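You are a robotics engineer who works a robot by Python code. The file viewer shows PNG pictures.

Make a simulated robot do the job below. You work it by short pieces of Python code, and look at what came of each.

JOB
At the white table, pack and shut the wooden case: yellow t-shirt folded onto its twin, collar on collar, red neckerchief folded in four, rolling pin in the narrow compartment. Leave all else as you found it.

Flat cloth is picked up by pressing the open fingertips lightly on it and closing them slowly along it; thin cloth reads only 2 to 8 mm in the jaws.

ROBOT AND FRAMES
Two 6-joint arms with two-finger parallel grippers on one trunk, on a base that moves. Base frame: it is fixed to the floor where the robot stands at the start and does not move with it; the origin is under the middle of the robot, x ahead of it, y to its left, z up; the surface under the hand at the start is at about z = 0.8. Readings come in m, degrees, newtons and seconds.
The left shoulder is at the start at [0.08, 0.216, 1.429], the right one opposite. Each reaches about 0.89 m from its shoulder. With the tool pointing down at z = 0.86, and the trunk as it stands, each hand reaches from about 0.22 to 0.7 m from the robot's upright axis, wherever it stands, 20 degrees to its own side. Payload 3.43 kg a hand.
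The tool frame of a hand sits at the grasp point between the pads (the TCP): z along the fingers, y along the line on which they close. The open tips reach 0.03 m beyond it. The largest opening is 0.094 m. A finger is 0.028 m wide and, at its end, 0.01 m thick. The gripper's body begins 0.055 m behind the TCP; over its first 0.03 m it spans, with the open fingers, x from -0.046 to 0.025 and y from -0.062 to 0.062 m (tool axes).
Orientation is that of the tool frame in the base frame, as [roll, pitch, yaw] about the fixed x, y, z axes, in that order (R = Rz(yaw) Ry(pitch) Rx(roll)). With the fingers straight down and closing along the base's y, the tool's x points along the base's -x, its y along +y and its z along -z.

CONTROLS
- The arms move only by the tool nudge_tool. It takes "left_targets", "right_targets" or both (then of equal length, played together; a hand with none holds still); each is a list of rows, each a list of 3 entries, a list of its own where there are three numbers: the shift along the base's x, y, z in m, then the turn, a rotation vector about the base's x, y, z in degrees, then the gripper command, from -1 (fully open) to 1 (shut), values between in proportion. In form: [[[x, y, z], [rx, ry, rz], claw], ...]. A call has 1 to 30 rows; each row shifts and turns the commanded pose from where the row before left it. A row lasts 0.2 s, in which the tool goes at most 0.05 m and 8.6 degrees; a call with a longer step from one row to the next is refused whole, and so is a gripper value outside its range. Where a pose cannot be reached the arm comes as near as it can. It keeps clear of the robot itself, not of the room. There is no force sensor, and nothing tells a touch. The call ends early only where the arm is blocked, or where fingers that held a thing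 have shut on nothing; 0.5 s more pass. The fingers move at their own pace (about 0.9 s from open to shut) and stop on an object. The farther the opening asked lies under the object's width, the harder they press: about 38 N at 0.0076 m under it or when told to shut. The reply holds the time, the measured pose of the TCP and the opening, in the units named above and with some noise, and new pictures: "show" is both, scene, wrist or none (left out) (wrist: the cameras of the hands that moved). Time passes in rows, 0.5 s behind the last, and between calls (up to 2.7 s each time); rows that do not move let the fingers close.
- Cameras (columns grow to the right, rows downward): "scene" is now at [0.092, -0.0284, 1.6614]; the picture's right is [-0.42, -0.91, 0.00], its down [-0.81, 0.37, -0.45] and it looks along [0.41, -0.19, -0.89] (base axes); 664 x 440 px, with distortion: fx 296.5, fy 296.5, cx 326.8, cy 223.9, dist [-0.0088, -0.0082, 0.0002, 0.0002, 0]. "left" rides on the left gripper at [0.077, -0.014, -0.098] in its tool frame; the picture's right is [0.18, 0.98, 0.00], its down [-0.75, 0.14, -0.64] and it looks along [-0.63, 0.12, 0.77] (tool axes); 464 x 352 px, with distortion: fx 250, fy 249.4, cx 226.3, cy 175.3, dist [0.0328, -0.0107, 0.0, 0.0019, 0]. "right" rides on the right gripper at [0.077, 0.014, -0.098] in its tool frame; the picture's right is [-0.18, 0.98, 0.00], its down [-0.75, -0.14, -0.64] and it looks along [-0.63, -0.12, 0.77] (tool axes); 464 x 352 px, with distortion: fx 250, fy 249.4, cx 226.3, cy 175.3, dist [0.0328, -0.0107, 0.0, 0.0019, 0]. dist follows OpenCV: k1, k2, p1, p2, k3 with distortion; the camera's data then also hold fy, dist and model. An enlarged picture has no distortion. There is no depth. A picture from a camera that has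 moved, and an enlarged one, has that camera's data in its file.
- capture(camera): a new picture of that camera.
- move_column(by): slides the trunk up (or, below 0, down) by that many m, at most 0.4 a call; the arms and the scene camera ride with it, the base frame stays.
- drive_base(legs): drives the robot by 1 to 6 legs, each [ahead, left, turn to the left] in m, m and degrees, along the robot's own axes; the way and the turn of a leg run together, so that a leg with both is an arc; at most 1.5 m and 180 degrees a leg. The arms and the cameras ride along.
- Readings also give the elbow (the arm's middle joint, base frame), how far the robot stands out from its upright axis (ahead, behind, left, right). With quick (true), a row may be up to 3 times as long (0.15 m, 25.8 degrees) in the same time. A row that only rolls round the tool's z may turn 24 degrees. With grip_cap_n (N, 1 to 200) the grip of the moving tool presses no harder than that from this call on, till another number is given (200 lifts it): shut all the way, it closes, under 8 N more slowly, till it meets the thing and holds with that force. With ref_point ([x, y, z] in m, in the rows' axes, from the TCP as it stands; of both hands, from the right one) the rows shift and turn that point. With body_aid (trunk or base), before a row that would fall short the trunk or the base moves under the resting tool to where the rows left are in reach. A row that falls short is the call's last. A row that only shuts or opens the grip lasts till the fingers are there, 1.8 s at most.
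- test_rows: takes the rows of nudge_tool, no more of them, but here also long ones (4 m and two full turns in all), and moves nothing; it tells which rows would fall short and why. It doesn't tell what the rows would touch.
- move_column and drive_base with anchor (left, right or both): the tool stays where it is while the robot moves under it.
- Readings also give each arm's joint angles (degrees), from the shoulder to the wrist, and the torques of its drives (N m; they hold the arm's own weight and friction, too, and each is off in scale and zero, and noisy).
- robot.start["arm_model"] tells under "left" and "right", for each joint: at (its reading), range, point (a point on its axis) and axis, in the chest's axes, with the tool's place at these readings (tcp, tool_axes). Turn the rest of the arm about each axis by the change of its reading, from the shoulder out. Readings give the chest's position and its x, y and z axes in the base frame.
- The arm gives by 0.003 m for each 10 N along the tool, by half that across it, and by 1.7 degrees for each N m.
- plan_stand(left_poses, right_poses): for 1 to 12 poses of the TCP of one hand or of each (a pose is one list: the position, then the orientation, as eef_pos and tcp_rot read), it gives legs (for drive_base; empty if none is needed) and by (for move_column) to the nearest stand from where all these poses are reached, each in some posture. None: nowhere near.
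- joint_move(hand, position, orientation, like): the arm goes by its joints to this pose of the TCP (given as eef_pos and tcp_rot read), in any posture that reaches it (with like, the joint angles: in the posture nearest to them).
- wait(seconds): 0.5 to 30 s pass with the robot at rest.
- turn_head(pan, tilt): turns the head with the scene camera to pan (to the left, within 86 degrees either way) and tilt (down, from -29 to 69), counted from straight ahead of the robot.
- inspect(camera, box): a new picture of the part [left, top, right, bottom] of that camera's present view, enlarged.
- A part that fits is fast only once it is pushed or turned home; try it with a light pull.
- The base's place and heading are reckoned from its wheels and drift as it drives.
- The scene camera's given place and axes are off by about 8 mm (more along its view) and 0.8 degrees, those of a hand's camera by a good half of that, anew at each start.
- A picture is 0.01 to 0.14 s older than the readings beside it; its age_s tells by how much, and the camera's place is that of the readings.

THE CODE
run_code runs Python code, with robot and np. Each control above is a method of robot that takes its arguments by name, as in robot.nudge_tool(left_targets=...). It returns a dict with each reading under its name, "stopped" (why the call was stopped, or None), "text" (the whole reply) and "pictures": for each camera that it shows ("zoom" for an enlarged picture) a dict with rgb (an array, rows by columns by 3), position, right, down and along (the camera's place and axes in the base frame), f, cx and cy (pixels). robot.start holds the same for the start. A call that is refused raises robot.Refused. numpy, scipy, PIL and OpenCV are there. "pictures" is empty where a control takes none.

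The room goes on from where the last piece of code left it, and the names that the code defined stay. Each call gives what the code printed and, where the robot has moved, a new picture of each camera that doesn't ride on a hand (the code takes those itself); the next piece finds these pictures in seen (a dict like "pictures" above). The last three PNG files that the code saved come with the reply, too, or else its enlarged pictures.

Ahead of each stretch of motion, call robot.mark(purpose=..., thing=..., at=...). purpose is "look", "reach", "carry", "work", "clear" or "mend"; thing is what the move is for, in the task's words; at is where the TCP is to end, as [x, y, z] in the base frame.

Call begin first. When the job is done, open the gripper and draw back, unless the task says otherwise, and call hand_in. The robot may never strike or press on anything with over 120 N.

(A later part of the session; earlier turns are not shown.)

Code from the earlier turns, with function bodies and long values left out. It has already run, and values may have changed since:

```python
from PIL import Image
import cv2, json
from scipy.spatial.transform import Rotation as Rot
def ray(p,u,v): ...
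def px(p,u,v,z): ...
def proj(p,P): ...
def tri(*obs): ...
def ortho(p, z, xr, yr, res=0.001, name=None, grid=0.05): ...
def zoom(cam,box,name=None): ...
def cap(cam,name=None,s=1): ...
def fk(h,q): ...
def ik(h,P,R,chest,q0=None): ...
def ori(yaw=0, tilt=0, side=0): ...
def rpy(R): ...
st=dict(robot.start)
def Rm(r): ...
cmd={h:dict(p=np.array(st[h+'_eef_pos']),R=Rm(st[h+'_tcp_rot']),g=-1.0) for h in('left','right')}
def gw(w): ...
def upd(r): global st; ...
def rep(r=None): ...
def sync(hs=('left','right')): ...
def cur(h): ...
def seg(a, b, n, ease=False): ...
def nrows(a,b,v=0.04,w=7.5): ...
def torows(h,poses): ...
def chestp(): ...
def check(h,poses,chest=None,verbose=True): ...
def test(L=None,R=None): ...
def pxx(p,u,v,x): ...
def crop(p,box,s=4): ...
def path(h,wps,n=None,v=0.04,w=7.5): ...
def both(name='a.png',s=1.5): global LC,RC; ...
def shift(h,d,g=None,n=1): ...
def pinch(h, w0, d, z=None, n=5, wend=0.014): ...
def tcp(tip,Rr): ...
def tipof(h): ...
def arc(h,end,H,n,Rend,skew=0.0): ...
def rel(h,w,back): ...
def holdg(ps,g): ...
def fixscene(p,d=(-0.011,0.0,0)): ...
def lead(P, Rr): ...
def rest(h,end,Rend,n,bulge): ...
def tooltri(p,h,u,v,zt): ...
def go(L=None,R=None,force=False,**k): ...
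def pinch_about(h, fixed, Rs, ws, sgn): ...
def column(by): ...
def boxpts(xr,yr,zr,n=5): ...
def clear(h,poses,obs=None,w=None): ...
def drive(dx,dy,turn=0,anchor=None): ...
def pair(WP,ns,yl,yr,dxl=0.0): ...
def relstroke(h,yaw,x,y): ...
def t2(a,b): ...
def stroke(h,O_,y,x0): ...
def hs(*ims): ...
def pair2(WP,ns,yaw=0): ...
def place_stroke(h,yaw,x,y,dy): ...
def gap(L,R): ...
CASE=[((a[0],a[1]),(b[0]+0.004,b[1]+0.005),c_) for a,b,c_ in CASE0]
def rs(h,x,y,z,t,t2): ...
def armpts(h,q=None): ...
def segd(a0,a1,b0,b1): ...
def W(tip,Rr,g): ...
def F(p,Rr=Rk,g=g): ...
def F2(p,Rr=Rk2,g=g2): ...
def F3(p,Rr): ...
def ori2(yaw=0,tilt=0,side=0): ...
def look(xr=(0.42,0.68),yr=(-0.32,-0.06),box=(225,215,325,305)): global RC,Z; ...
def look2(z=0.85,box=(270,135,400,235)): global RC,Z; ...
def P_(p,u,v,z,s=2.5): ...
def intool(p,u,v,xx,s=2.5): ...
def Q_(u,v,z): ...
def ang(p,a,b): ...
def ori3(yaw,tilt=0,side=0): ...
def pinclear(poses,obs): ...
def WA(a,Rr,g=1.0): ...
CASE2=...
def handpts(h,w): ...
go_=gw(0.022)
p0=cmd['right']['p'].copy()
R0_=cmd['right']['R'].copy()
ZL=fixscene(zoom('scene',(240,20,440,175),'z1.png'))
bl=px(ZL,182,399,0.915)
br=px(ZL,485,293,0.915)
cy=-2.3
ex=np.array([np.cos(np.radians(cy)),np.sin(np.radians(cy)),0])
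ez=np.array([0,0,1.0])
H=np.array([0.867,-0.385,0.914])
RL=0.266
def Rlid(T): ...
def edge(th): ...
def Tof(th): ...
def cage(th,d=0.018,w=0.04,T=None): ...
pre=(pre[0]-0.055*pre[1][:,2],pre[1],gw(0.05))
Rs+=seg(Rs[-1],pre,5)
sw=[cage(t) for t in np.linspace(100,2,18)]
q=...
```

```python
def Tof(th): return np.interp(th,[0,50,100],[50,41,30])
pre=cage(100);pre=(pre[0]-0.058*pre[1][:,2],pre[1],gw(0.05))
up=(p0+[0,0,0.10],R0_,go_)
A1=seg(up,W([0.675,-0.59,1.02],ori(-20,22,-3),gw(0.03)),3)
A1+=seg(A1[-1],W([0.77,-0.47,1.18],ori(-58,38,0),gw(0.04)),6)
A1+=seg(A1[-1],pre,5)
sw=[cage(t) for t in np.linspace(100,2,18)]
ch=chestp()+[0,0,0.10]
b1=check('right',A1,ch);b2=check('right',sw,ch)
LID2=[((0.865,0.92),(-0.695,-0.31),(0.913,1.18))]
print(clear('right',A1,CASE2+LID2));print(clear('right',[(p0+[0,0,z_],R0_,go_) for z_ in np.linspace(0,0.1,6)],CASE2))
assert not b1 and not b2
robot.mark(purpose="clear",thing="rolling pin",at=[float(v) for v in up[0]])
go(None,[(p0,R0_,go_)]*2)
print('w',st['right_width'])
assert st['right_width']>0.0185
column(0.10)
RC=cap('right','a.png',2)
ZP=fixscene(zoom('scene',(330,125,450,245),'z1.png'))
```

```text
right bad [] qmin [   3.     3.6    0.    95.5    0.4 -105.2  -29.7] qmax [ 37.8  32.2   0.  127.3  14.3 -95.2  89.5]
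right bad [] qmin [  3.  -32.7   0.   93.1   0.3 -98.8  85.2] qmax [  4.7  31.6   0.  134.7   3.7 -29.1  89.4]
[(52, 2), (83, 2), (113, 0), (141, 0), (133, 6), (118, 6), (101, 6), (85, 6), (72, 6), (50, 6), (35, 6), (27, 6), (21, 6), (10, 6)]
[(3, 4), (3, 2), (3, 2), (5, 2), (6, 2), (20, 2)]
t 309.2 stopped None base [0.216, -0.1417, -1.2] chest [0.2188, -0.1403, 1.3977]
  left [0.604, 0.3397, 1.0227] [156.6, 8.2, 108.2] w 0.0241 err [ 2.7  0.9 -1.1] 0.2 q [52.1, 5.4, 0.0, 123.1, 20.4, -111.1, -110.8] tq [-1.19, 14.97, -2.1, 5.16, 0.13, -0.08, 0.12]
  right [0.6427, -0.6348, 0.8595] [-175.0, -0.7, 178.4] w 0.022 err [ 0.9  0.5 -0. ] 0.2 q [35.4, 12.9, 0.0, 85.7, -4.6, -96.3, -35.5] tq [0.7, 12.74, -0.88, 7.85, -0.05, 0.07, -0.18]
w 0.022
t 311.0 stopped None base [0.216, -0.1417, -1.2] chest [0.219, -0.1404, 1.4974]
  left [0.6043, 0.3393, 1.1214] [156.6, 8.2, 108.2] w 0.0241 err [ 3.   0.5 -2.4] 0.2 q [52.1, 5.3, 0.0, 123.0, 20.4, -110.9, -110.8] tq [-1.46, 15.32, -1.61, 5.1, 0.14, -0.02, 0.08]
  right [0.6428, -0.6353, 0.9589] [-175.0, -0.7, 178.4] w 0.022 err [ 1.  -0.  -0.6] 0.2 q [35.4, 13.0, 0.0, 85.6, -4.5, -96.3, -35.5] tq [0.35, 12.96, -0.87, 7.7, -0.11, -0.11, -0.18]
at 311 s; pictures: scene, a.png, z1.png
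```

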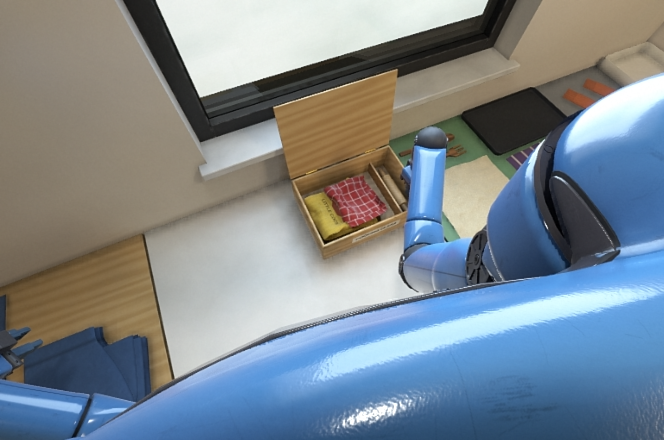

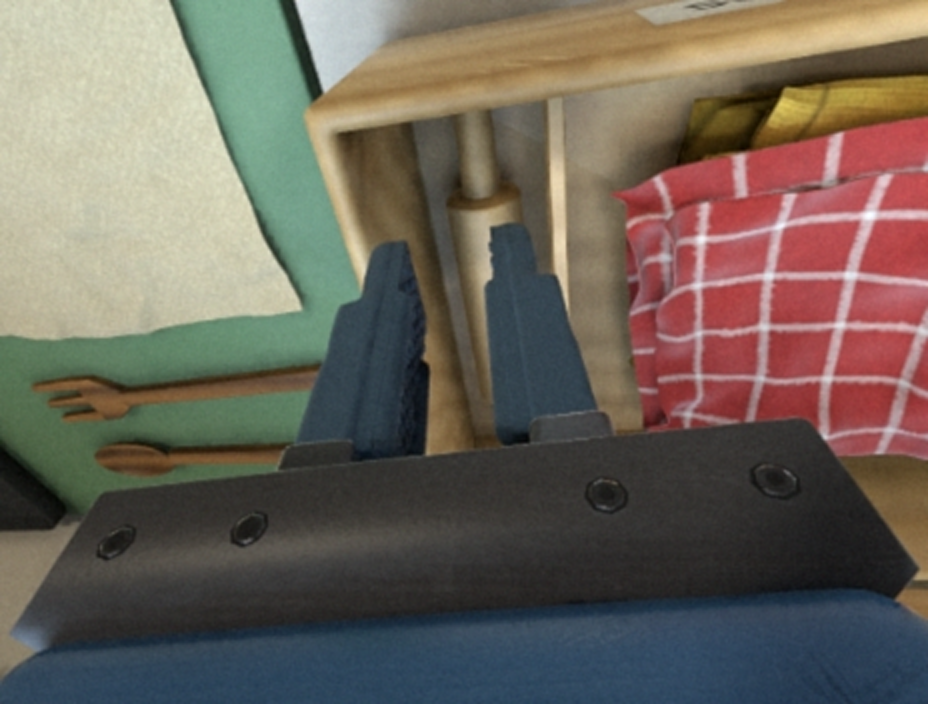

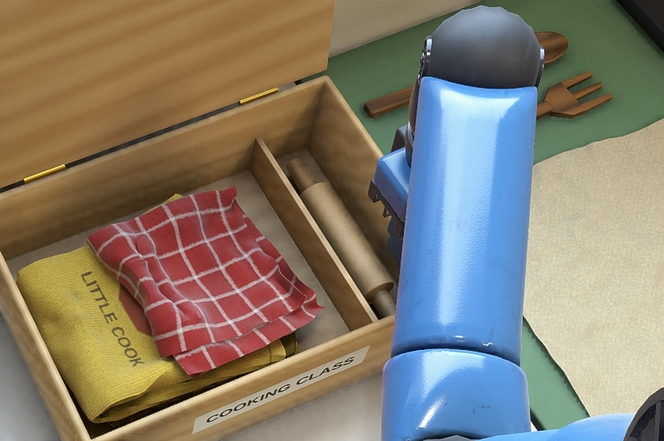

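```python
ZLb=fixscene(zoom('scene',(255,55,435,195),'z2.png'))
up=cur('right')
pre=cage(100);pre=(pre[0]-0.062*pre[1][:,2]+[0,0,0.004],pre[1],gw(0.05))
A1=seg(up,W([0.675,-0.59,1.02],ori(-20,22,-3),gw(0.03)),4)
A1+=seg(A1[-1],W([0.77,-0.47,1.18],ori(-58,38,0),gw(0.04)),6)
A1+=seg(A1[-1],pre,5)
print(clear('right',A1,CASE2+LID2))
robot.mark(purpose="reach",thing="lid of the wooden case",at=[float(v) for v in pre[0]])
go(None,A1)
RC=cap('right','a.png',2.5)
ZP=fixscene(zoom('scene',(255,35,435,175),'z1.png'))
```

```text
[(44, 2), (68, 2), (91, 2), (113, 0), (141, 0), (133, 6), (118, 6), (101, 6), (85, 6), (72, 6), (51, 6), (38, 6), (32, 6), (25, 6), (17, 6)]
t 314.8 stopped None base [0.2159, -0.1417, -1.2] chest [0.2182, -0.1406, 1.4974]
  left [0.6034, 0.3394, 1.1227] [156.6, 8.2, 108.2] w 0.0241 err [ 2.1  0.6 -1.1] 0.2 q [52.1, 5.3, 0.0, 123.2, 20.4, -111.1, -110.8] tq [-0.89, 15.44, -1.78, 5.39, 0.14, 0.08, 0.15]
  right [0.8732, -0.3847, 1.2399] [150.1, 0.3, 87.7] w 0.0508 err [0.1 0.5 0.2] 0.3 q [1.5, 33.4, 0.0, 102.6, -0.1, -106.1, 89.6] tq [0.45, 17.45, -0.84, 6.92, 0.08, 0.56, -0.19]
at 315 s; pictures: scene, z2.png, a.png, z1.png
```

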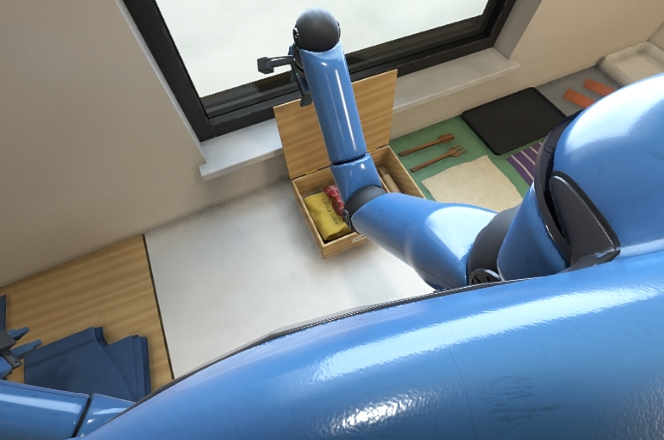

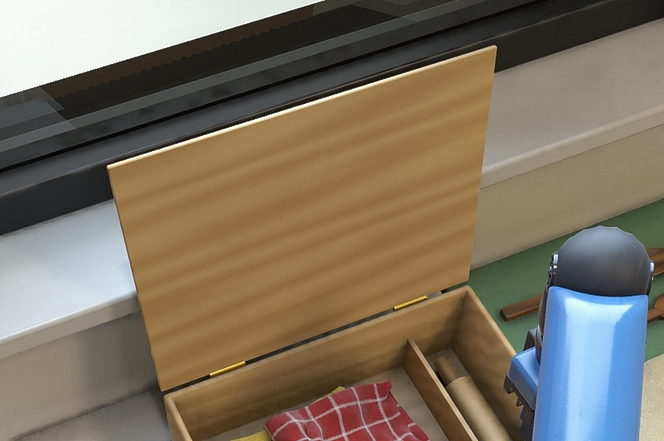

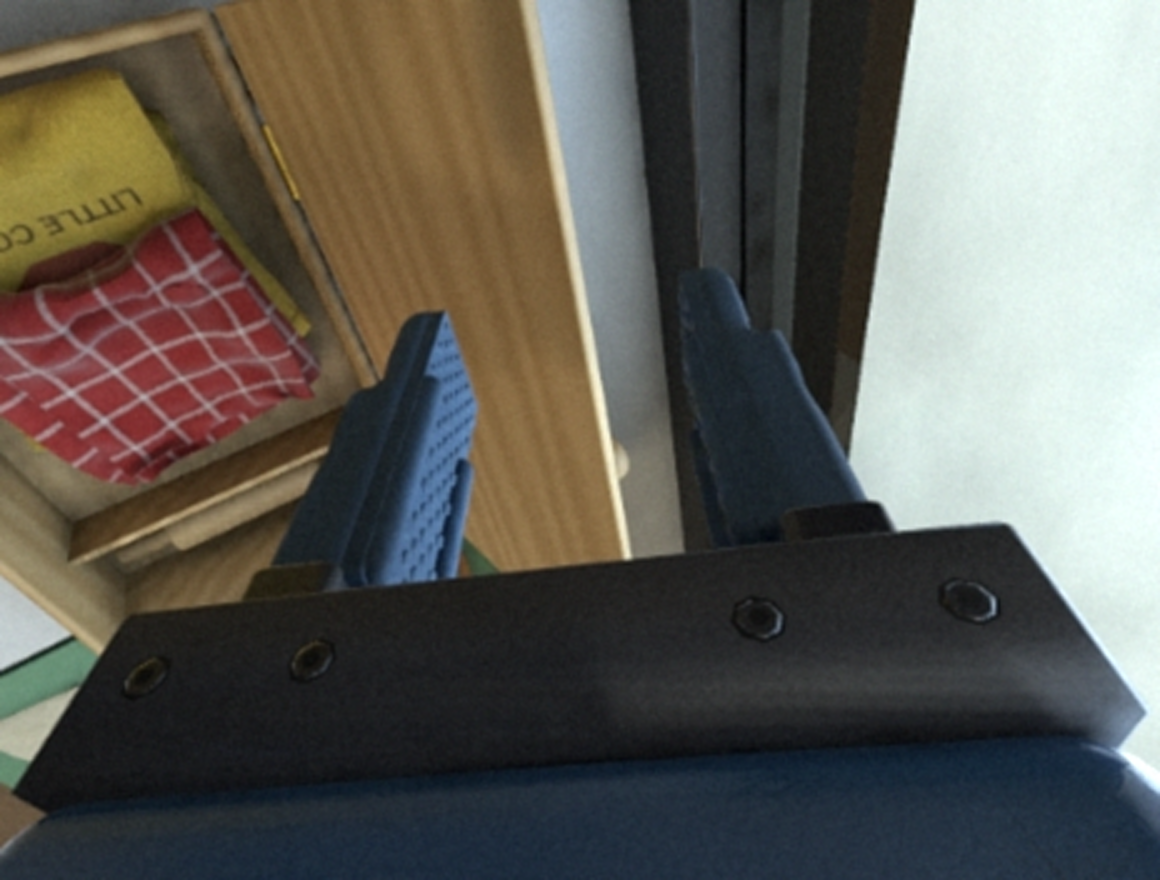

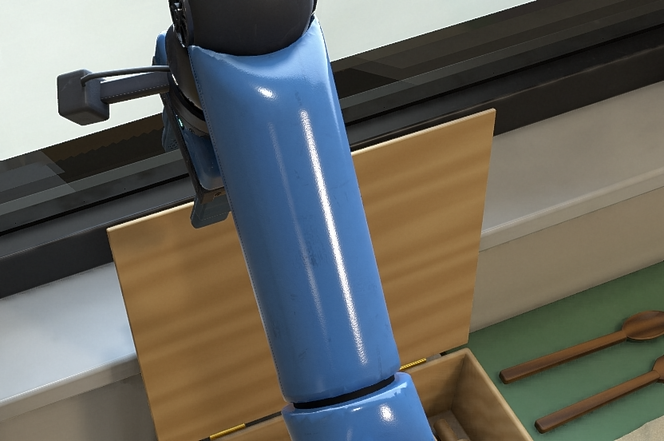

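```python
def plane(p,a,b):
    n=np.cross(ray(p,*a)[0],ray(p,*b)[0]);n/=np.linalg.norm(n);return n,n@p['position']
def meet(p1,p2,y):
    A=np.array([p1[0],p2[0],[0,1,0]]);return np.linalg.solve(A,[p1[1],p2[1],y])
s=2.5
ph=plane(RC,(536/s,40/s),(623/s,540/s));ps=plane(ZLb,(108,166),(496,46));ps0=plane(ZL,(124,151),(518,39))
for y in (-0.385,-0.5): print('edge',meet(ph,ps,y),meet(ph,ps0,y))
print('corner tri',tri((ZL,124,151),(ZLb,108,166)),tri((ZL,518,39),(ZLb,496,46)))
print('hinge',P_(RC,268,127,0.913),P_(RC,297,199,0.913),'rim corner',P_(RC,212,10,0.912))
print('hinge tri',tri((RC,282/s,163/s),(ZLb,227,370)),tri((RC,282/s,163/s),(ZL,248,377)))
print('knob',P_(RC,622,460,1.15),'model edge',edge(100))
print(P_(RC,536,40,1.177),P_(RC,623,540,1.177))
z=zoom('right',(215,150,285,220),'z1.png')
```

```text
edge [ 0.9057 -0.385   1.1891] [ 0.9062 -0.385   1.188 ]
edge [ 0.8977 -0.5     1.1932] [ 0.8989 -0.5     1.1908]
corner tri (array([ 0.9125, -0.3143,  1.1849]), [0.0002, 0.0002]) (array([ 0.9001, -0.6826,  1.1863]), [0.0004, 0.0004])
hinge [ 0.8701 -0.3685  0.913 ] [ 0.8665 -0.4074  0.913 ] rim corner [ 0.8713 -0.3145  0.912 ]
hinge tri (array([ 0.8679, -0.3877,  0.918 ]), [0.001, 0.001]) (array([ 0.8677, -0.388 ,  0.9189]), [0.0015, 0.0015])
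knob [ 0.9253 -0.4937  1.15  ] model edge [ 0.9166 -0.387   1.1754]
[ 0.9143 -0.3304  1.177 ] [ 0.9051 -0.5068  1.177 ]
at 315 s; pictures: z1.png
```

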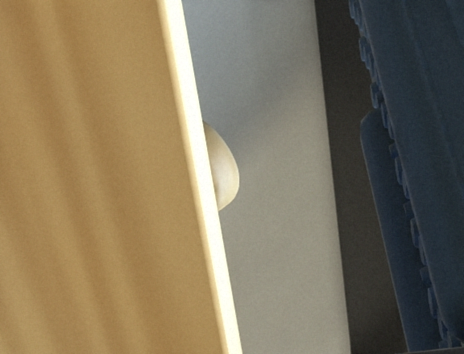

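```python
H=np.array([0.868,-0.385,0.915]);RL=0.268
def Tof(th): return np.interp(th,[0,50,98],[50,41,30])
c0=cage(98,0.021,0.044);print(edge(98))
Rs=path('right',[(c0[0]-0.02*c0[1][:,2],c0[1],gw(0.046)),c0],[2,2])
ths=[96,92.5,88,83,77.5,72,66,60]
Rs+=[cage(t,0.021,0.04) for t in ths]
robot.mark(purpose="work",thing="lid of the wooden case",at=[float(v) for v in Rs[-1][0]])
go(None,Rs)
RC=cap('right','a.png',2)
ZP=fixscene(zoom('scene',(245,100,445,270),'z1.png'))
```

```text
[ 0.9087 -0.3866  1.1799]
t 317.7 stopped None base [0.216, -0.1417, -1.2] chest [0.2177, -0.1403, 1.4974]
  left [0.603, 0.3397, 1.1228] [156.6, 8.2, 108.2] w 0.0241 err [ 1.7  0.9 -1. ] 0.2 q [52.1, 5.4, 0.0, 123.2, 20.4, -111.1, -110.8] tq [-0.85, 14.38, -1.29, 5.13, 0.11, 0.01, 0.05]
  right [0.7299, -0.3791, 1.1552] [141.5, 0.1, 87.7] w 0.04 err [-0.4  0.4  0.3] 0.2 q [2.0, 1.2, 0.0, 129.6, 0.4, -92.3, 89.4] tq [0.02, 8.7, -0.81, 7.48, -0.04, 0.82, -0.11]
at 318 s; pictures: scene, a.png, z1.png
```

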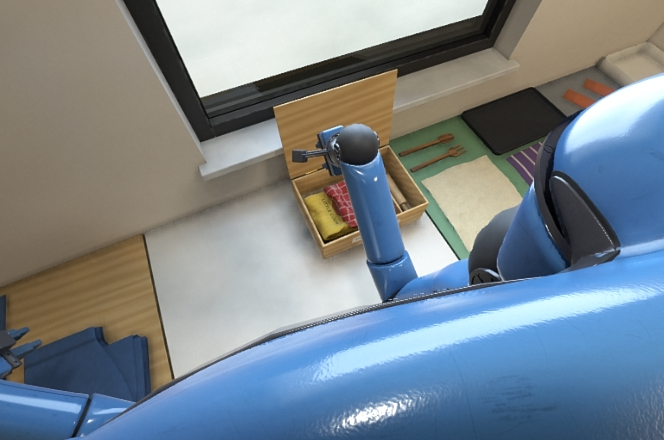

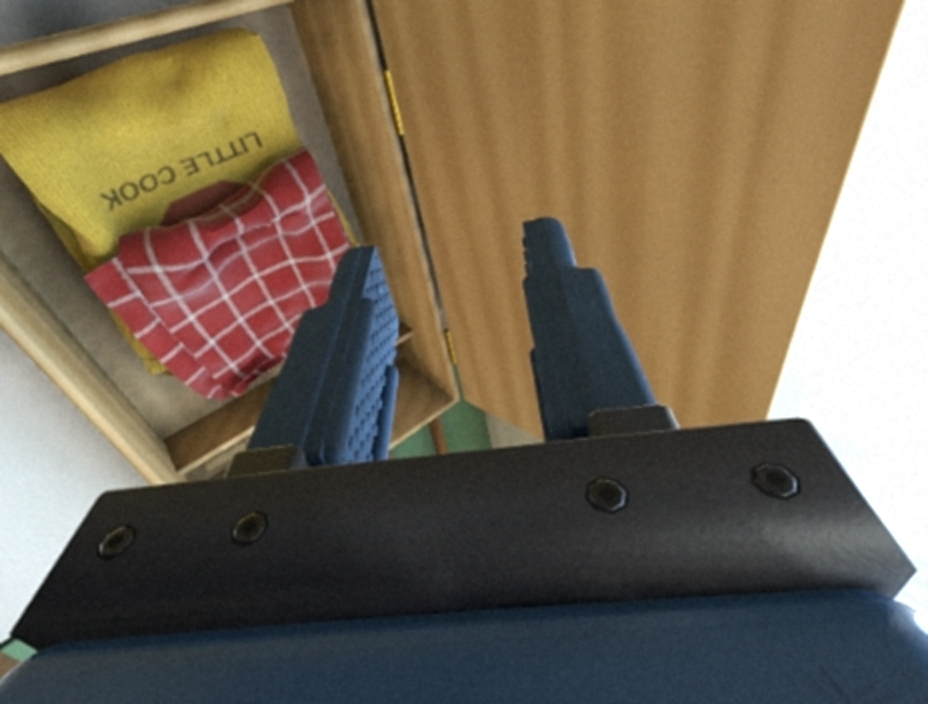

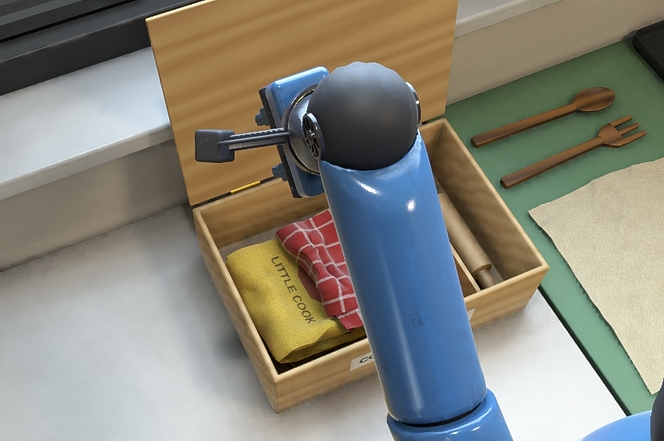

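```python
ph2=plane(RC,(903/2,5/2),(768/2,413/2))
for y in (-0.385,-0.5): print('edge',meet(ph,ph2,y))
ZLc=fixscene(zoom('scene',(255,55,435,195),'z2.png'))
d=np.abs(ZLc['rgb'].astype(int)-ZLb['rgb'].astype(int)).max(2).astype(np.uint8)
Image.fromarray(np.clip(d*3,0,255).astype(np.uint8)).save('o.png')
print('hinge',P_(RC,388,72,0.915,2),P_(RC,402,135,0.915,2))
for t in [98]+ths[:4]:
    P,Rr,g=cage(t,0.021,0.04);print(t,'far tip',P+0.03*Rr[:,2]+0.02*Rr[:,1],'near tip',P+0.03*Rr[:,2]-0.02*Rr[:,1],'edge',edge(t))
```

```text
edge [ 0.9156 -0.385   1.169 ]
edge [ 0.9097 -0.5     1.1689]
hinge [ 0.8678 -0.3698  0.915 ] [ 0.8655 -0.4093  0.915 ]
98 far tip [ 0.9294 -0.3875  1.1676] near tip [ 0.8948 -0.3861  1.1476] edge [ 0.9087 -0.3866  1.1799]
96 far tip [ 0.9206 -0.3871  1.1693] near tip [ 0.8862 -0.3857  1.149 ] edge [ 0.8995 -0.3863  1.1812]
92.5 far tip [ 0.9052 -0.3865  1.1714] near tip [ 0.871  -0.3851  1.1506] edge [ 0.8832 -0.3856  1.1826]
88 far tip [ 0.8851 -0.3857  1.1726] near tip [ 0.8513 -0.3843  1.1512] edge [ 0.8621 -0.3848  1.183 ]
83 far tip [ 0.8627 -0.3848  1.172 ] near tip [ 0.8294 -0.3834  1.15  ] edge [ 0.8388 -0.3838  1.1814]
at 318 s; pictures: z2.png, o.png
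```

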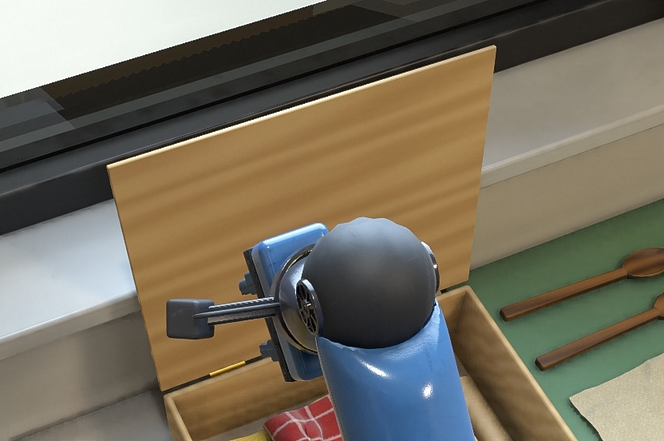

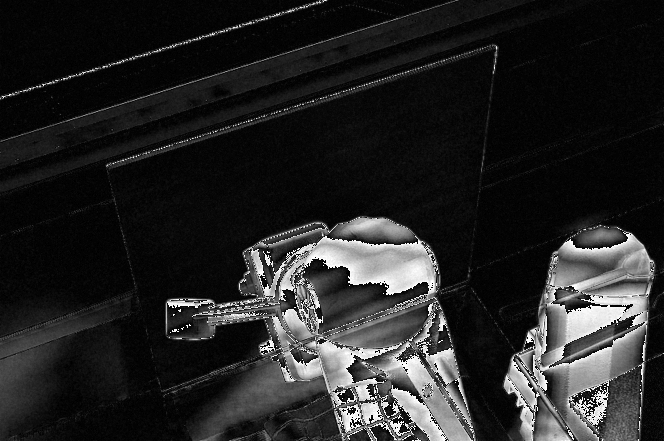

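```python
H=np.array([0.867,-0.385,0.912]);RL=0.260
def Tof(th): return np.interp(th,[0,50,100],[50,40,24])
c0=cage(100,0.028,0.044);print(edge(100))
pre=(c0[0]-0.052*c0[1][:,2],c0[1],gw(0.048))
mid=W([0.83,-0.383,1.195],Rlid(30),gw(0.048))
Rs=path('right',[mid,pre,(c0[0]-0.02*c0[1][:,2],c0[1],gw(0.046)),c0],[3,2,2,2])
for P,Rr,g in Rs: print('near tip',P+0.03*Rr[:,2]-0.024*Rr[:,1],'far',P+0.03*Rr[:,2]+0.024*Rr[:,1])
robot.mark(purpose="mend",thing="lid of the wooden case",at=[float(v) for v in Rs[-1][0]])
go(None,Rs)
RC=cap('right','a.png',2)
ph3=plane(RC,(1,1),(2,2))
for y in (-0.34,-0.385,-0.45): print(proj(RC,edge(100)+np.array([0.04*(y+0.385),y+0.385,0]))*2)
```

```text
[ 0.9156 -0.387   1.1674]
near tip [ 0.7566 -0.3804  1.1385] far [ 0.7955 -0.3819  1.1666]
near tip [ 0.7829 -0.3813  1.1607] far [ 0.8232 -0.3829  1.1868]
near tip [ 0.8092 -0.3822  1.183 ] far [ 0.8508 -0.3838  1.207 ]
near tip [ 0.8422 -0.3837  1.1793] far [ 0.885  -0.3855  1.2011]
near tip [ 0.8753 -0.3853  1.1758] far [ 0.9191 -0.3871  1.1953]
near tip [ 0.8818 -0.3856  1.1611] far [ 0.9256 -0.3874  1.1807]
near tip [ 0.8883 -0.3859  1.1465] far [ 0.9321 -0.3876  1.1661]
near tip [ 0.8923 -0.386   1.1374] far [ 0.9362 -0.3878  1.1569]
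near tip [ 0.8964 -0.3862  1.1283] far [ 0.9402 -0.3879  1.1478]
t 320.1 stopped None base [0.216, -0.1417, -1.2] chest [0.2184, -0.1402, 1.4974]
  left [0.6036, 0.3397, 1.1226] [156.6, 8.2, 108.2] w 0.0241 err [ 2.3  0.9 -1.2] 0.2 q [52.1, 5.4, 0.0, 123.2, 20.4, -111.1, -110.8] tq [-2.19, 15.26, -1.77, 5.22, 0.2, 0.09, 0.2]
  right [0.9069, -0.3864, 1.1656] [156.2, 0.1, 87.7] w 0.0439 err [0.8 0.2 0.2] 0.2 q [1.6, 35.1, 0.0, 85.7, 0.1, -97.0, 89.6] tq [0.55, 19.36, -0.85, 7.47, 0.08, 0.49, -0.2]
[457.6316 153.6697]
[489.2897 334.0509]
[516.2846 485.2884]
at 320 s; pictures: scene, a.png
```

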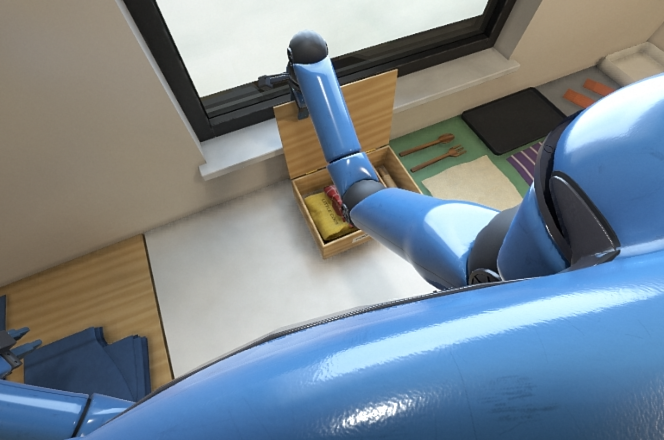

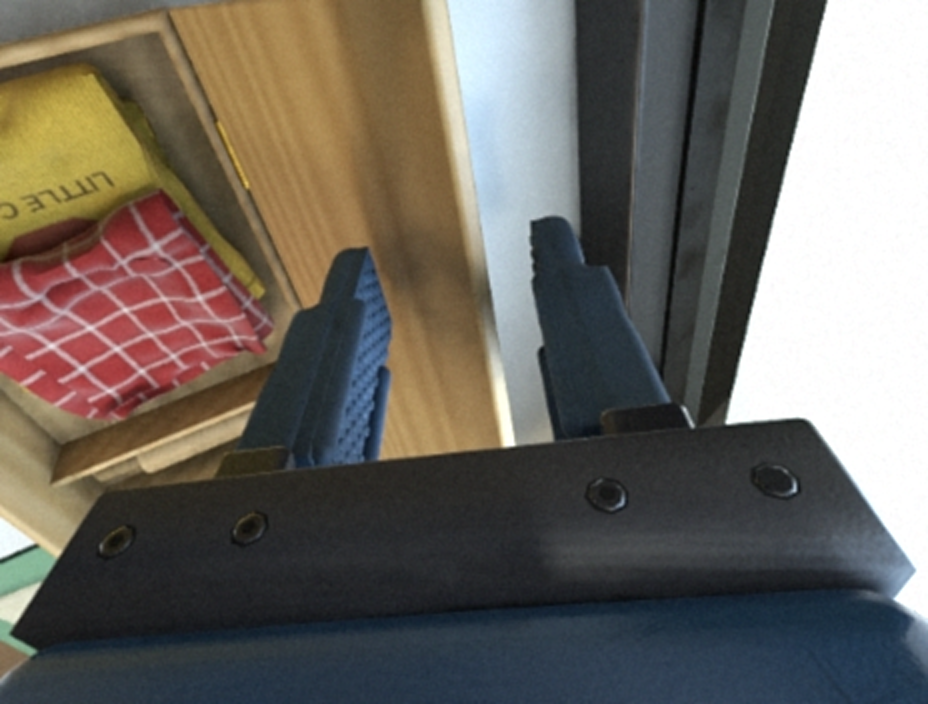

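```python
ths=[98,95,91.5,87.5,83,77.5,72,66,60,53,46]
Rs=[cage(t,0.028,0.036) for t in ths]
robot.mark(purpose="work",thing="lid of the wooden case",at=[float(v) for v in Rs[-1][0]])
go(None,Rs)
RC=cap('right','a.png',2)
ZP=fixscene(zoom('scene',(245,100,445,270),'z1.png'))
for y in (-0.34,-0.385,-0.45): print(proj(RC,edge(46)+np.array([0.04*(y+0.385),y+0.385,0]))*2)
```

```text
t 322.7 stopped None base [0.216, -0.1417, -1.2] chest [0.2173, -0.1403, 1.4974]
  left [0.6028, 0.3397, 1.123] [156.5, 8.3, 108.2] w 0.0241 err [ 1.5  0.9 -0.8] 0.1 q [52.1, 5.4, 0.0, 123.2, 20.4, -111.1, -110.8] tq [-1.77, 14.44, -1.5, 5.31, 0.13, -0.01, 0.05]
  right [0.6878, -0.3776, 1.1042] [139.3, 0.2, 87.8] w 0.036 err [-0.5  0.2  0.7] 0.2 q [2.1, -11.1, 0.0, 130.7, 0.4, -78.9, 89.0] tq [0.14, 7.27, -0.89, 8.09, 0.05, 0.99, -0.11]
[411.7609 160.6096]
[452.7311 336.5993]
[487.5731 485.3421]
at 323 s; pictures: scene, a.png, z1.png
```

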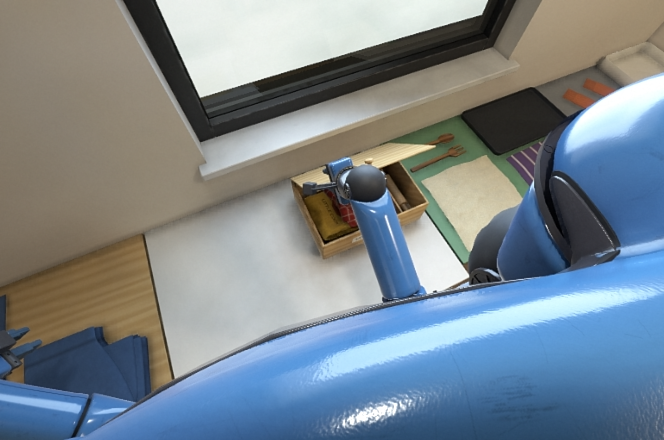

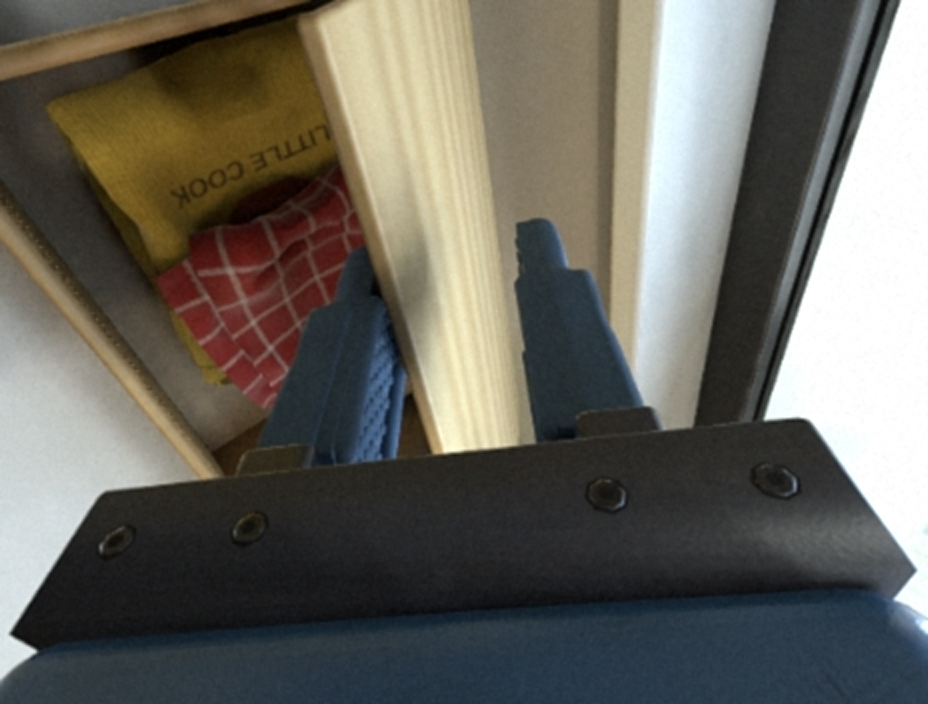

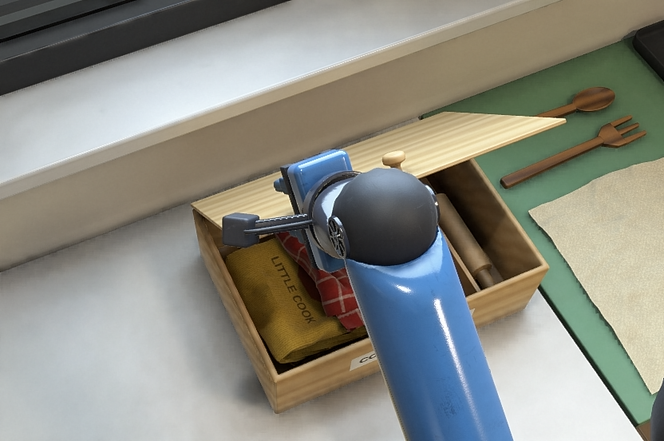

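```python
def onpad(p,uv,w):
    P=np.array(st['right_eef_pos']);Rr=Rm(st['right_tcp_rot']);out=[]
    for u,v in uv:
        d=Rr.T@ray(p,u,v)[0];o=Rr.T@(p['position']-P);q=o+d*(-w/2-o[1])/d[1];out.append((q,P+Rr@q))
    return out
for q,wq in onpad(RC,[(298/2,20/2),(432/2,452/2)],0.036): print(q,wq,np.hypot((wq-H)@ex,wq[2]-H[2]))
def low(th):
    t=np.radians(th);return H+RL*(-np.cos(t)*ex+np.sin(t)*ez)
def byQ(Q,T,w):
    Rr=Rlid(T);return (np.array(Q)-0.03*Rr[:,2]+Rr[:,1]*w/2,Rr,gw(w))
def rest(th,d,T,w): return byQ(low(th)+d*Rlid(T)[:,2],T,w)
Rs=[]
for th in [38.5,33,27.5,22,17,13,9.5,7]:
    Rs.append(rest(th,np.interp(th,[7,43],[0.020,0.027]),np.interp(th,[7,43],[50,41]),np.interp(th,[7,43],[0.044,0.036])))
print(cur('right')[0],Rs[0][0],clear('right',Rs,CASE))
robot.mark(purpose="work",thing="lid of the wooden case",at=[float(v) for v in Rs[-1][0]])
go(None,Rs)
RC=cap('right','a.png',2.5)
ZP=fixscene(zoom('scene',(270,140,450,275),'z1.png'))
```

```text
[ 0.0696 -0.018   0.0177] [ 0.6884 -0.3081  1.0788] 0.24652141308174452
[-0.054  -0.018   0.0107] [ 0.679  -0.4314  1.0846] 0.2536832491056777
[ 0.6883 -0.3778  1.1035] [ 0.6748 -0.3773  1.0891] [(142, 0), (124, 2), (100, 2), (76, 2), (54, 2), (37, 2), (21, 2), (11, 2)]
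t 324.8 stopped None base [0.216, -0.1417, -1.2] chest [0.2186, -0.1405, 1.4974]
  left [0.6037, 0.3395, 1.1226] [156.6, 8.2, 108.2] w 0.0241 err [ 2.4  0.7 -1.2] 0.2 q [52.1, 5.4, 0.0, 123.2, 20.4, -111.1, -110.8] tq [-1.21, 14.72, -1.7, 5.53, 0.09, 0.04, 0.07]
  right [0.6161, -0.3744, 0.967] [130.2, 0.2, 87.6] w 0.0432 err [0.5 0.5 0. ] 0.3 q [2.3, -29.7, 0.0, 114.7, 1.1, -35.2, 88.3] tq [0.97, 2.11, -0.87, 8.78, 0.04, 1.14, -0.15]
at 325 s; pictures: scene, a.png, z1.png
```

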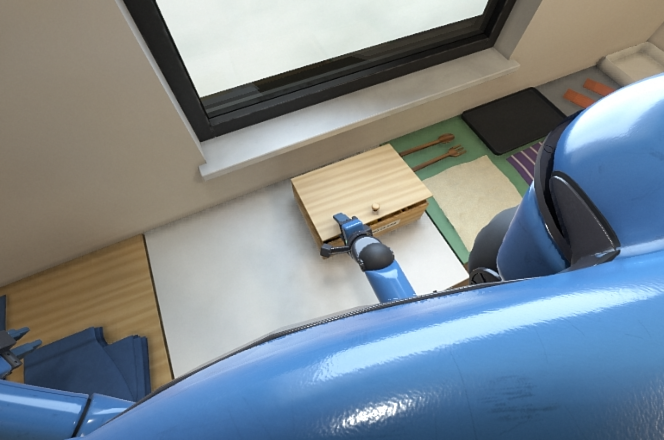

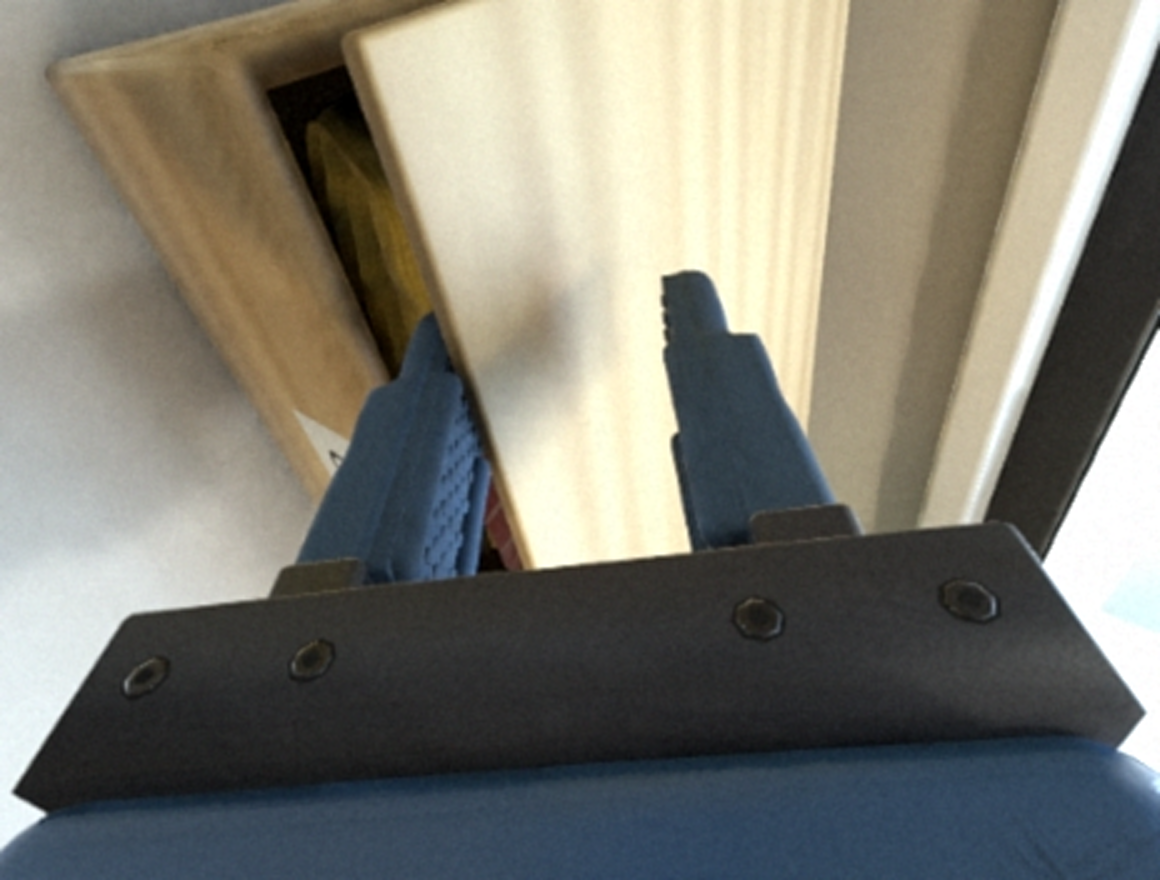

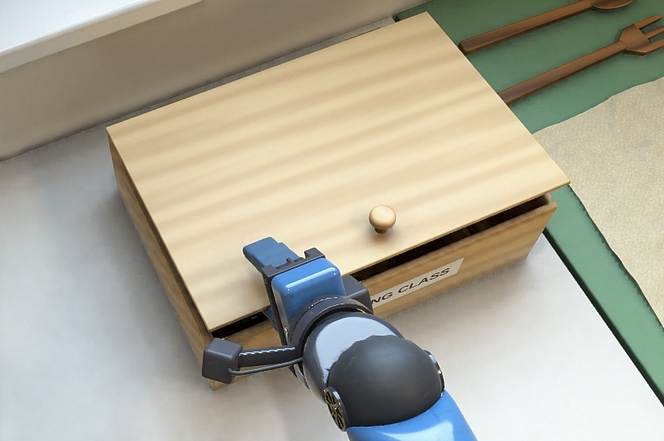

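```python
for q,wq in onpad(RC,[(343/s,45/s),(455/s,362/s),(523/s,568/s)],0.0432): print(q,wq)
print('front bottom',P_(RC,48,72,0.801),P_(RC,318,503,0.801))
for z_ in (0.906,0.912): print(z_,'rim inner',P_(RC,268,91,z_),P_(RC,390,378,z_),'outer',P_(RC,238,62,z_),P_(RC,368,385,z_))
Pm=np.array(st['right_eef_pos']);Rr=Rm(st['right_tcp_rot']);print('Q',Pm+0.03*Rr[:,2]-0.0216*Rr[:,1], 'model low',low(7))
z=zoom('right',(80,0,240,170),'z1.png')
```

```text
[ 0.0685 -0.0216  0.0118] [ 0.614  -0.3058  0.9427]
[ 0.0127 -0.0216  0.0111] [ 0.6111 -0.3616  0.9433]
[-0.0496 -0.0216  0.0067] [ 0.6052 -0.4236  0.9463]
front bottom [ 0.6102 -0.305   0.801 ] [ 0.6019 -0.4755  0.801 ]
0.906 rim inner [ 0.6172 -0.3126  0.906 ] [ 0.6132 -0.3789  0.906 ] outer [ 0.6143 -0.3069  0.906 ] [ 0.6071 -0.3768  0.906 ]
0.912 rim inner [ 0.6144 -0.3117  0.912 ] [ 0.6106 -0.3751  0.912 ] outer [ 0.6116 -0.3063  0.912 ] [ 0.6047 -0.3731  0.912 ]
Q [ 0.6251 -0.3749  0.9311] model low [ 0.6091 -0.3746  0.9437]
at 325 s; pictures: z1.png
```

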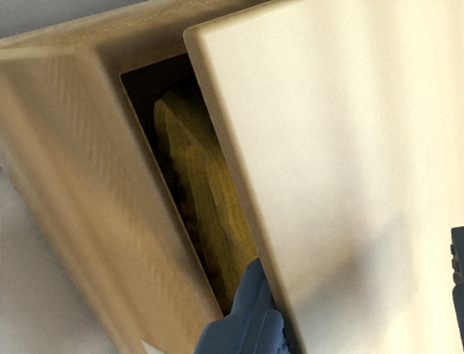

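```python
yq=-0.3748
pts=[(0.621,0.9285),(0.617,0.925),(0.6135,0.9215),(0.611,0.9185),(0.6085,0.916),(0.605,0.9135),(0.598,0.912),(0.580,0.917)]
Rs=[byQ([x-0.0005,yq,z_],50,0.044) for x,z_ in pts]
robot.mark(purpose="work",thing="lid of the wooden case",at=[float(v) for v in Rs[-1][0]])
go(None,Rs)
RC=cap('right','a.png',2.5)
ZP=fixscene(zoom('scene',(270,140,450,275),'z1.png'))
z=zoom('scene',(385,180,445,225),'z2.png')
```

```text
t 327.0 stopped None base [0.216, -0.1417, -1.2] chest [0.2184, -0.1402, 1.4974]
  left [0.6035, 0.3397, 1.1225] [156.6, 8.2, 108.2] w 0.0241 err [ 2.2  0.9 -1.3] 0.2 q [52.1, 5.3, 0.0, 123.2, 20.4, -111.1, -110.8] tq [-2.18, 15.19, -1.65, 4.81, 0.11, 0.02, 0.05]
  right [0.5717, -0.3743, 0.9535] [130.3, 0.2, 87.6] w 0.0432 err [1.  0.1 0.4] 0.4 q [3.6, -36.0, 0.0, 115.1, 3.2, -29.4, 85.6] tq [0.26, -0.71, -0.73, 7.78, 0.02, 0.87, -0.11]
at 327 s; pictures: scene, a.png, z1.png, z2.png
```

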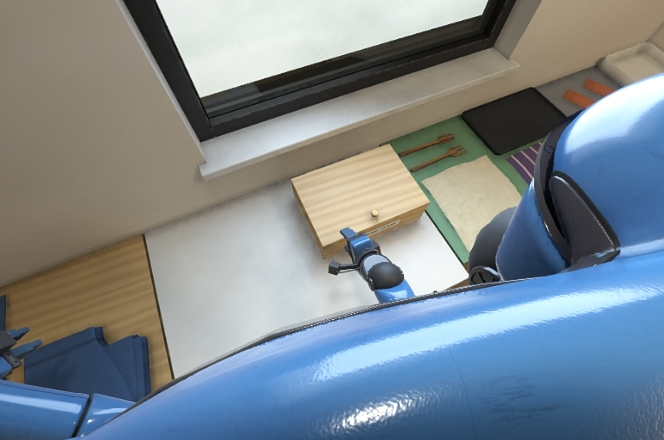

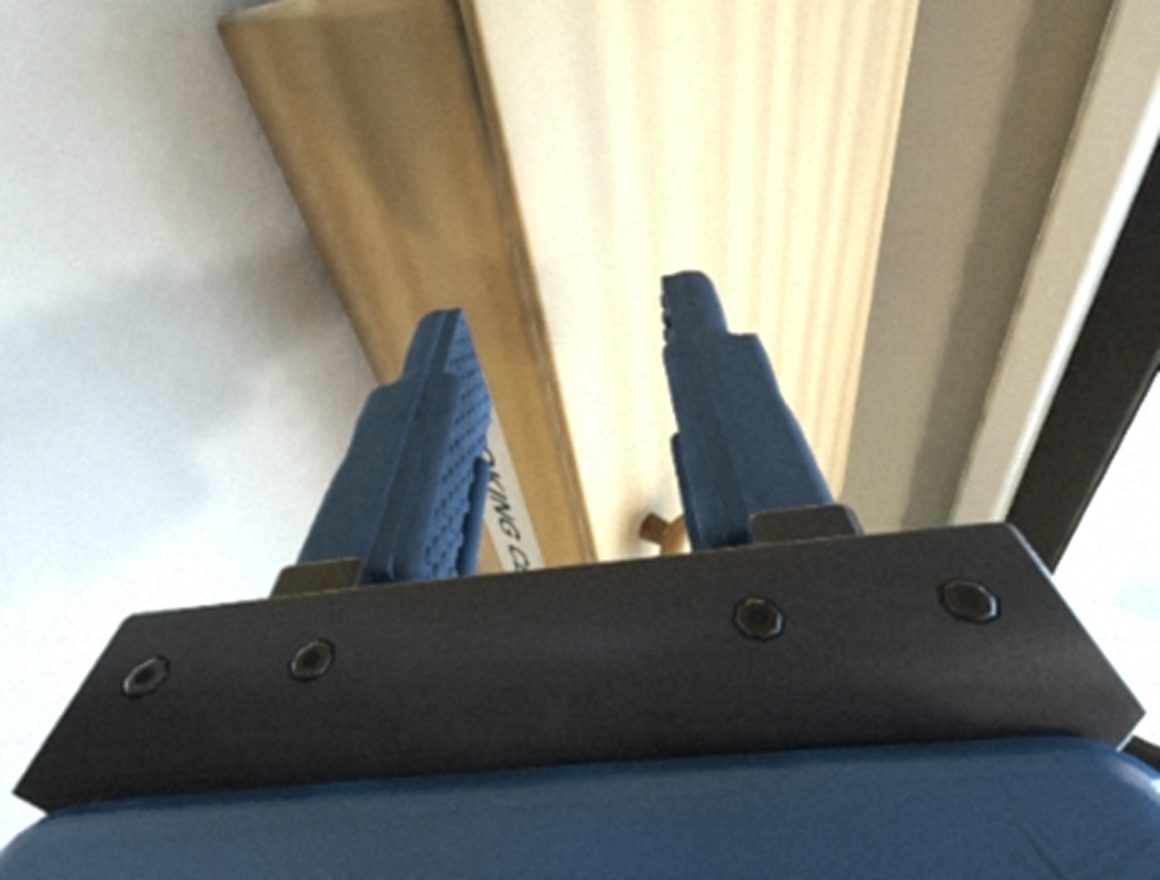

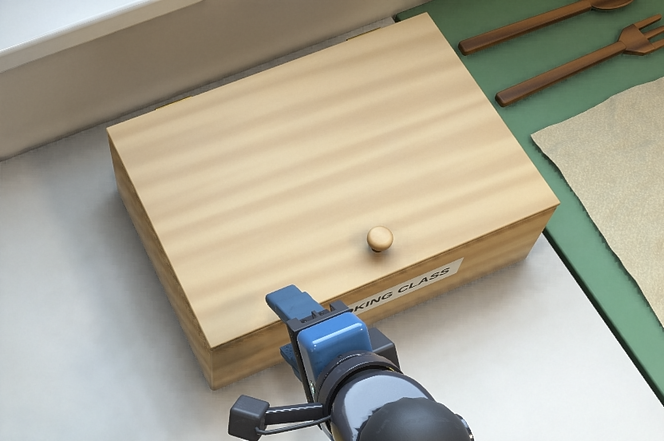

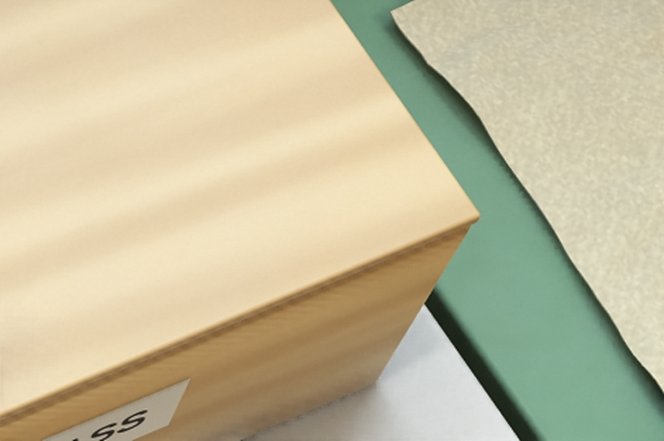

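```python
z1=zoom('right',(160,0,240,60),'z1.png')
z2=zoom('scene',(300,225,350,262),'z2.png')
z3=zoom('scene',(280,170,345,260),'z3.png')
```

```text
at 327 s; pictures: z1.png, z2.png, z3.png
```

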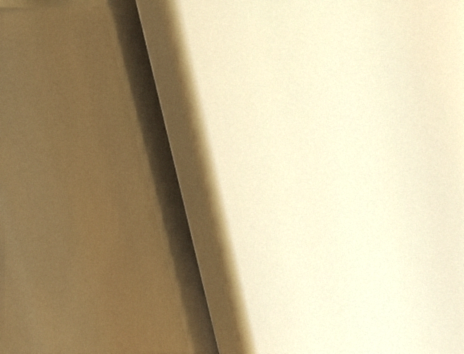

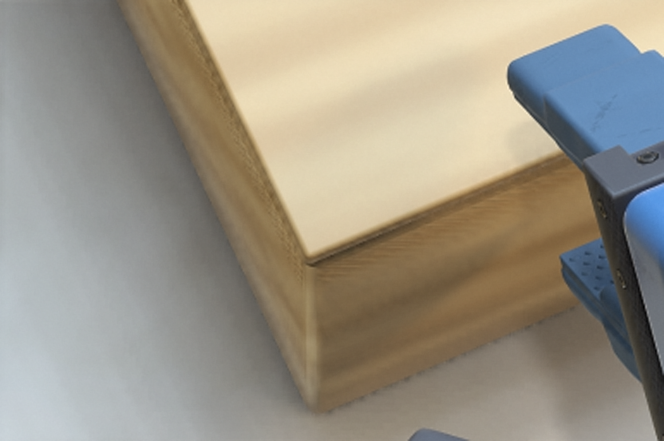

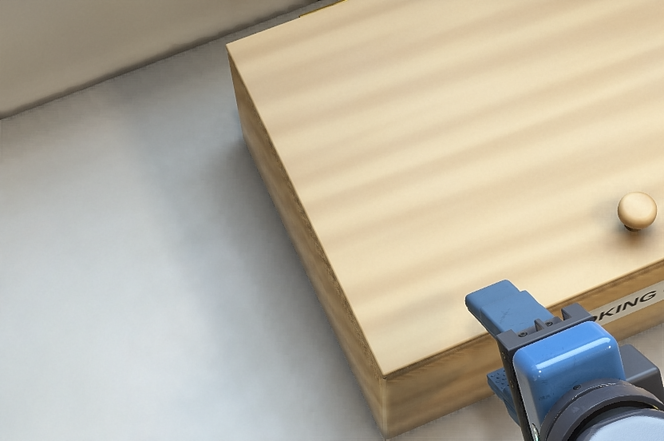

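```python
def onwall(p,u,v,P0,n):
    d=ray(p,u,v)[0];return p['position']+d*((P0-p['position'])@n)/(d@n)
P0=np.array([0.6102,-0.305,0.801])
print(z1['position'])
for nm,(u,v) in dict(walltop=(148,177),lidbot=(176,177),lidtop=(214,177)).items(): print(nm,onwall(z1,u,v,P0,ex))
a=zoom('scene',(286,174,304,200));b=zoom('scene',(311,232,329,258))
Image.fromarray(hs(a['rgb'],b['rgb'])).save('z1.png')
```

```text
[ 0.5099 -0.2938  1.0265]
walltop [ 0.6096 -0.3212  0.9058]
lidbot [ 0.6095 -0.3213  0.9097]
lidtop [ 0.6095 -0.3214  0.9148]
at 327 s; pictures: z1.png
```

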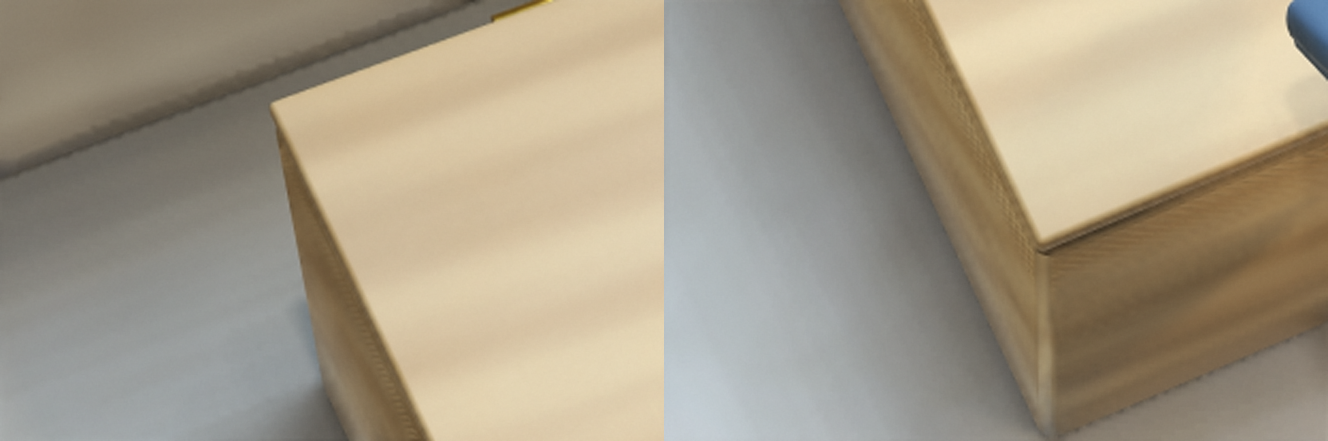

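```python
sync(['left'])
Rs=path('right',[W([0.565,-0.376,0.975],Rlid(46),gw(0.06)),W([0.535,-0.39,1.06],Rlid(32),-1.0)],[2,3])
Ls=seg(cur('left'),(cmd['left']['p'],cmd['left']['R'],-1.0),5)
print(clear('right',Rs,[((0.594,0.87),(-0.69,-0.30),(0.8,0.916))]))
robot.mark(purpose="clear",thing="wooden case",at=[float(v) for v in Rs[-1][0]])
go(Ls,Rs)
S=cap('scene','s.png',1.6)
Image.fromarray(cv2.resize(robot.start['pictures']['scene']['rgb'],None,fx=1.6,fy=1.6,interpolation=cv2.INTER_CUBIC)).save('s0.png')
```

```text
[(37, 0), (62, 0), (91, 0), (122, 0), (154, 0)]
t 328.4 stopped None base [0.216, -0.1417, -1.2] chest [0.2189, -0.1403, 1.4974]
  left [0.6037, 0.3399, 1.1223] [156.6, 8.2, 108.2] w 0.094 err [ 0.2  0.2 -0.2] 0.0 q [52.2, 5.4, 0.0, 123.1, 20.5, -111.1, -110.8] tq [-1.79, 15.5, -2.12, 5.32, 0.14, -0.05, 0.21]
  right [0.521, -0.3883, 1.0837] [148.1, 0.1, 87.6] w 0.0936 err [ 1.9  1.1 -1.7] 0.2 q [11.4, -37.4, 0.0, 146.9, 5.4, -78.0, 80.2] tq [-0.06, -1.23, -0.81, 7.89, 0.03, 0.7, -0.1]
at 328 s; pictures: scene, s.png, s0.png
```

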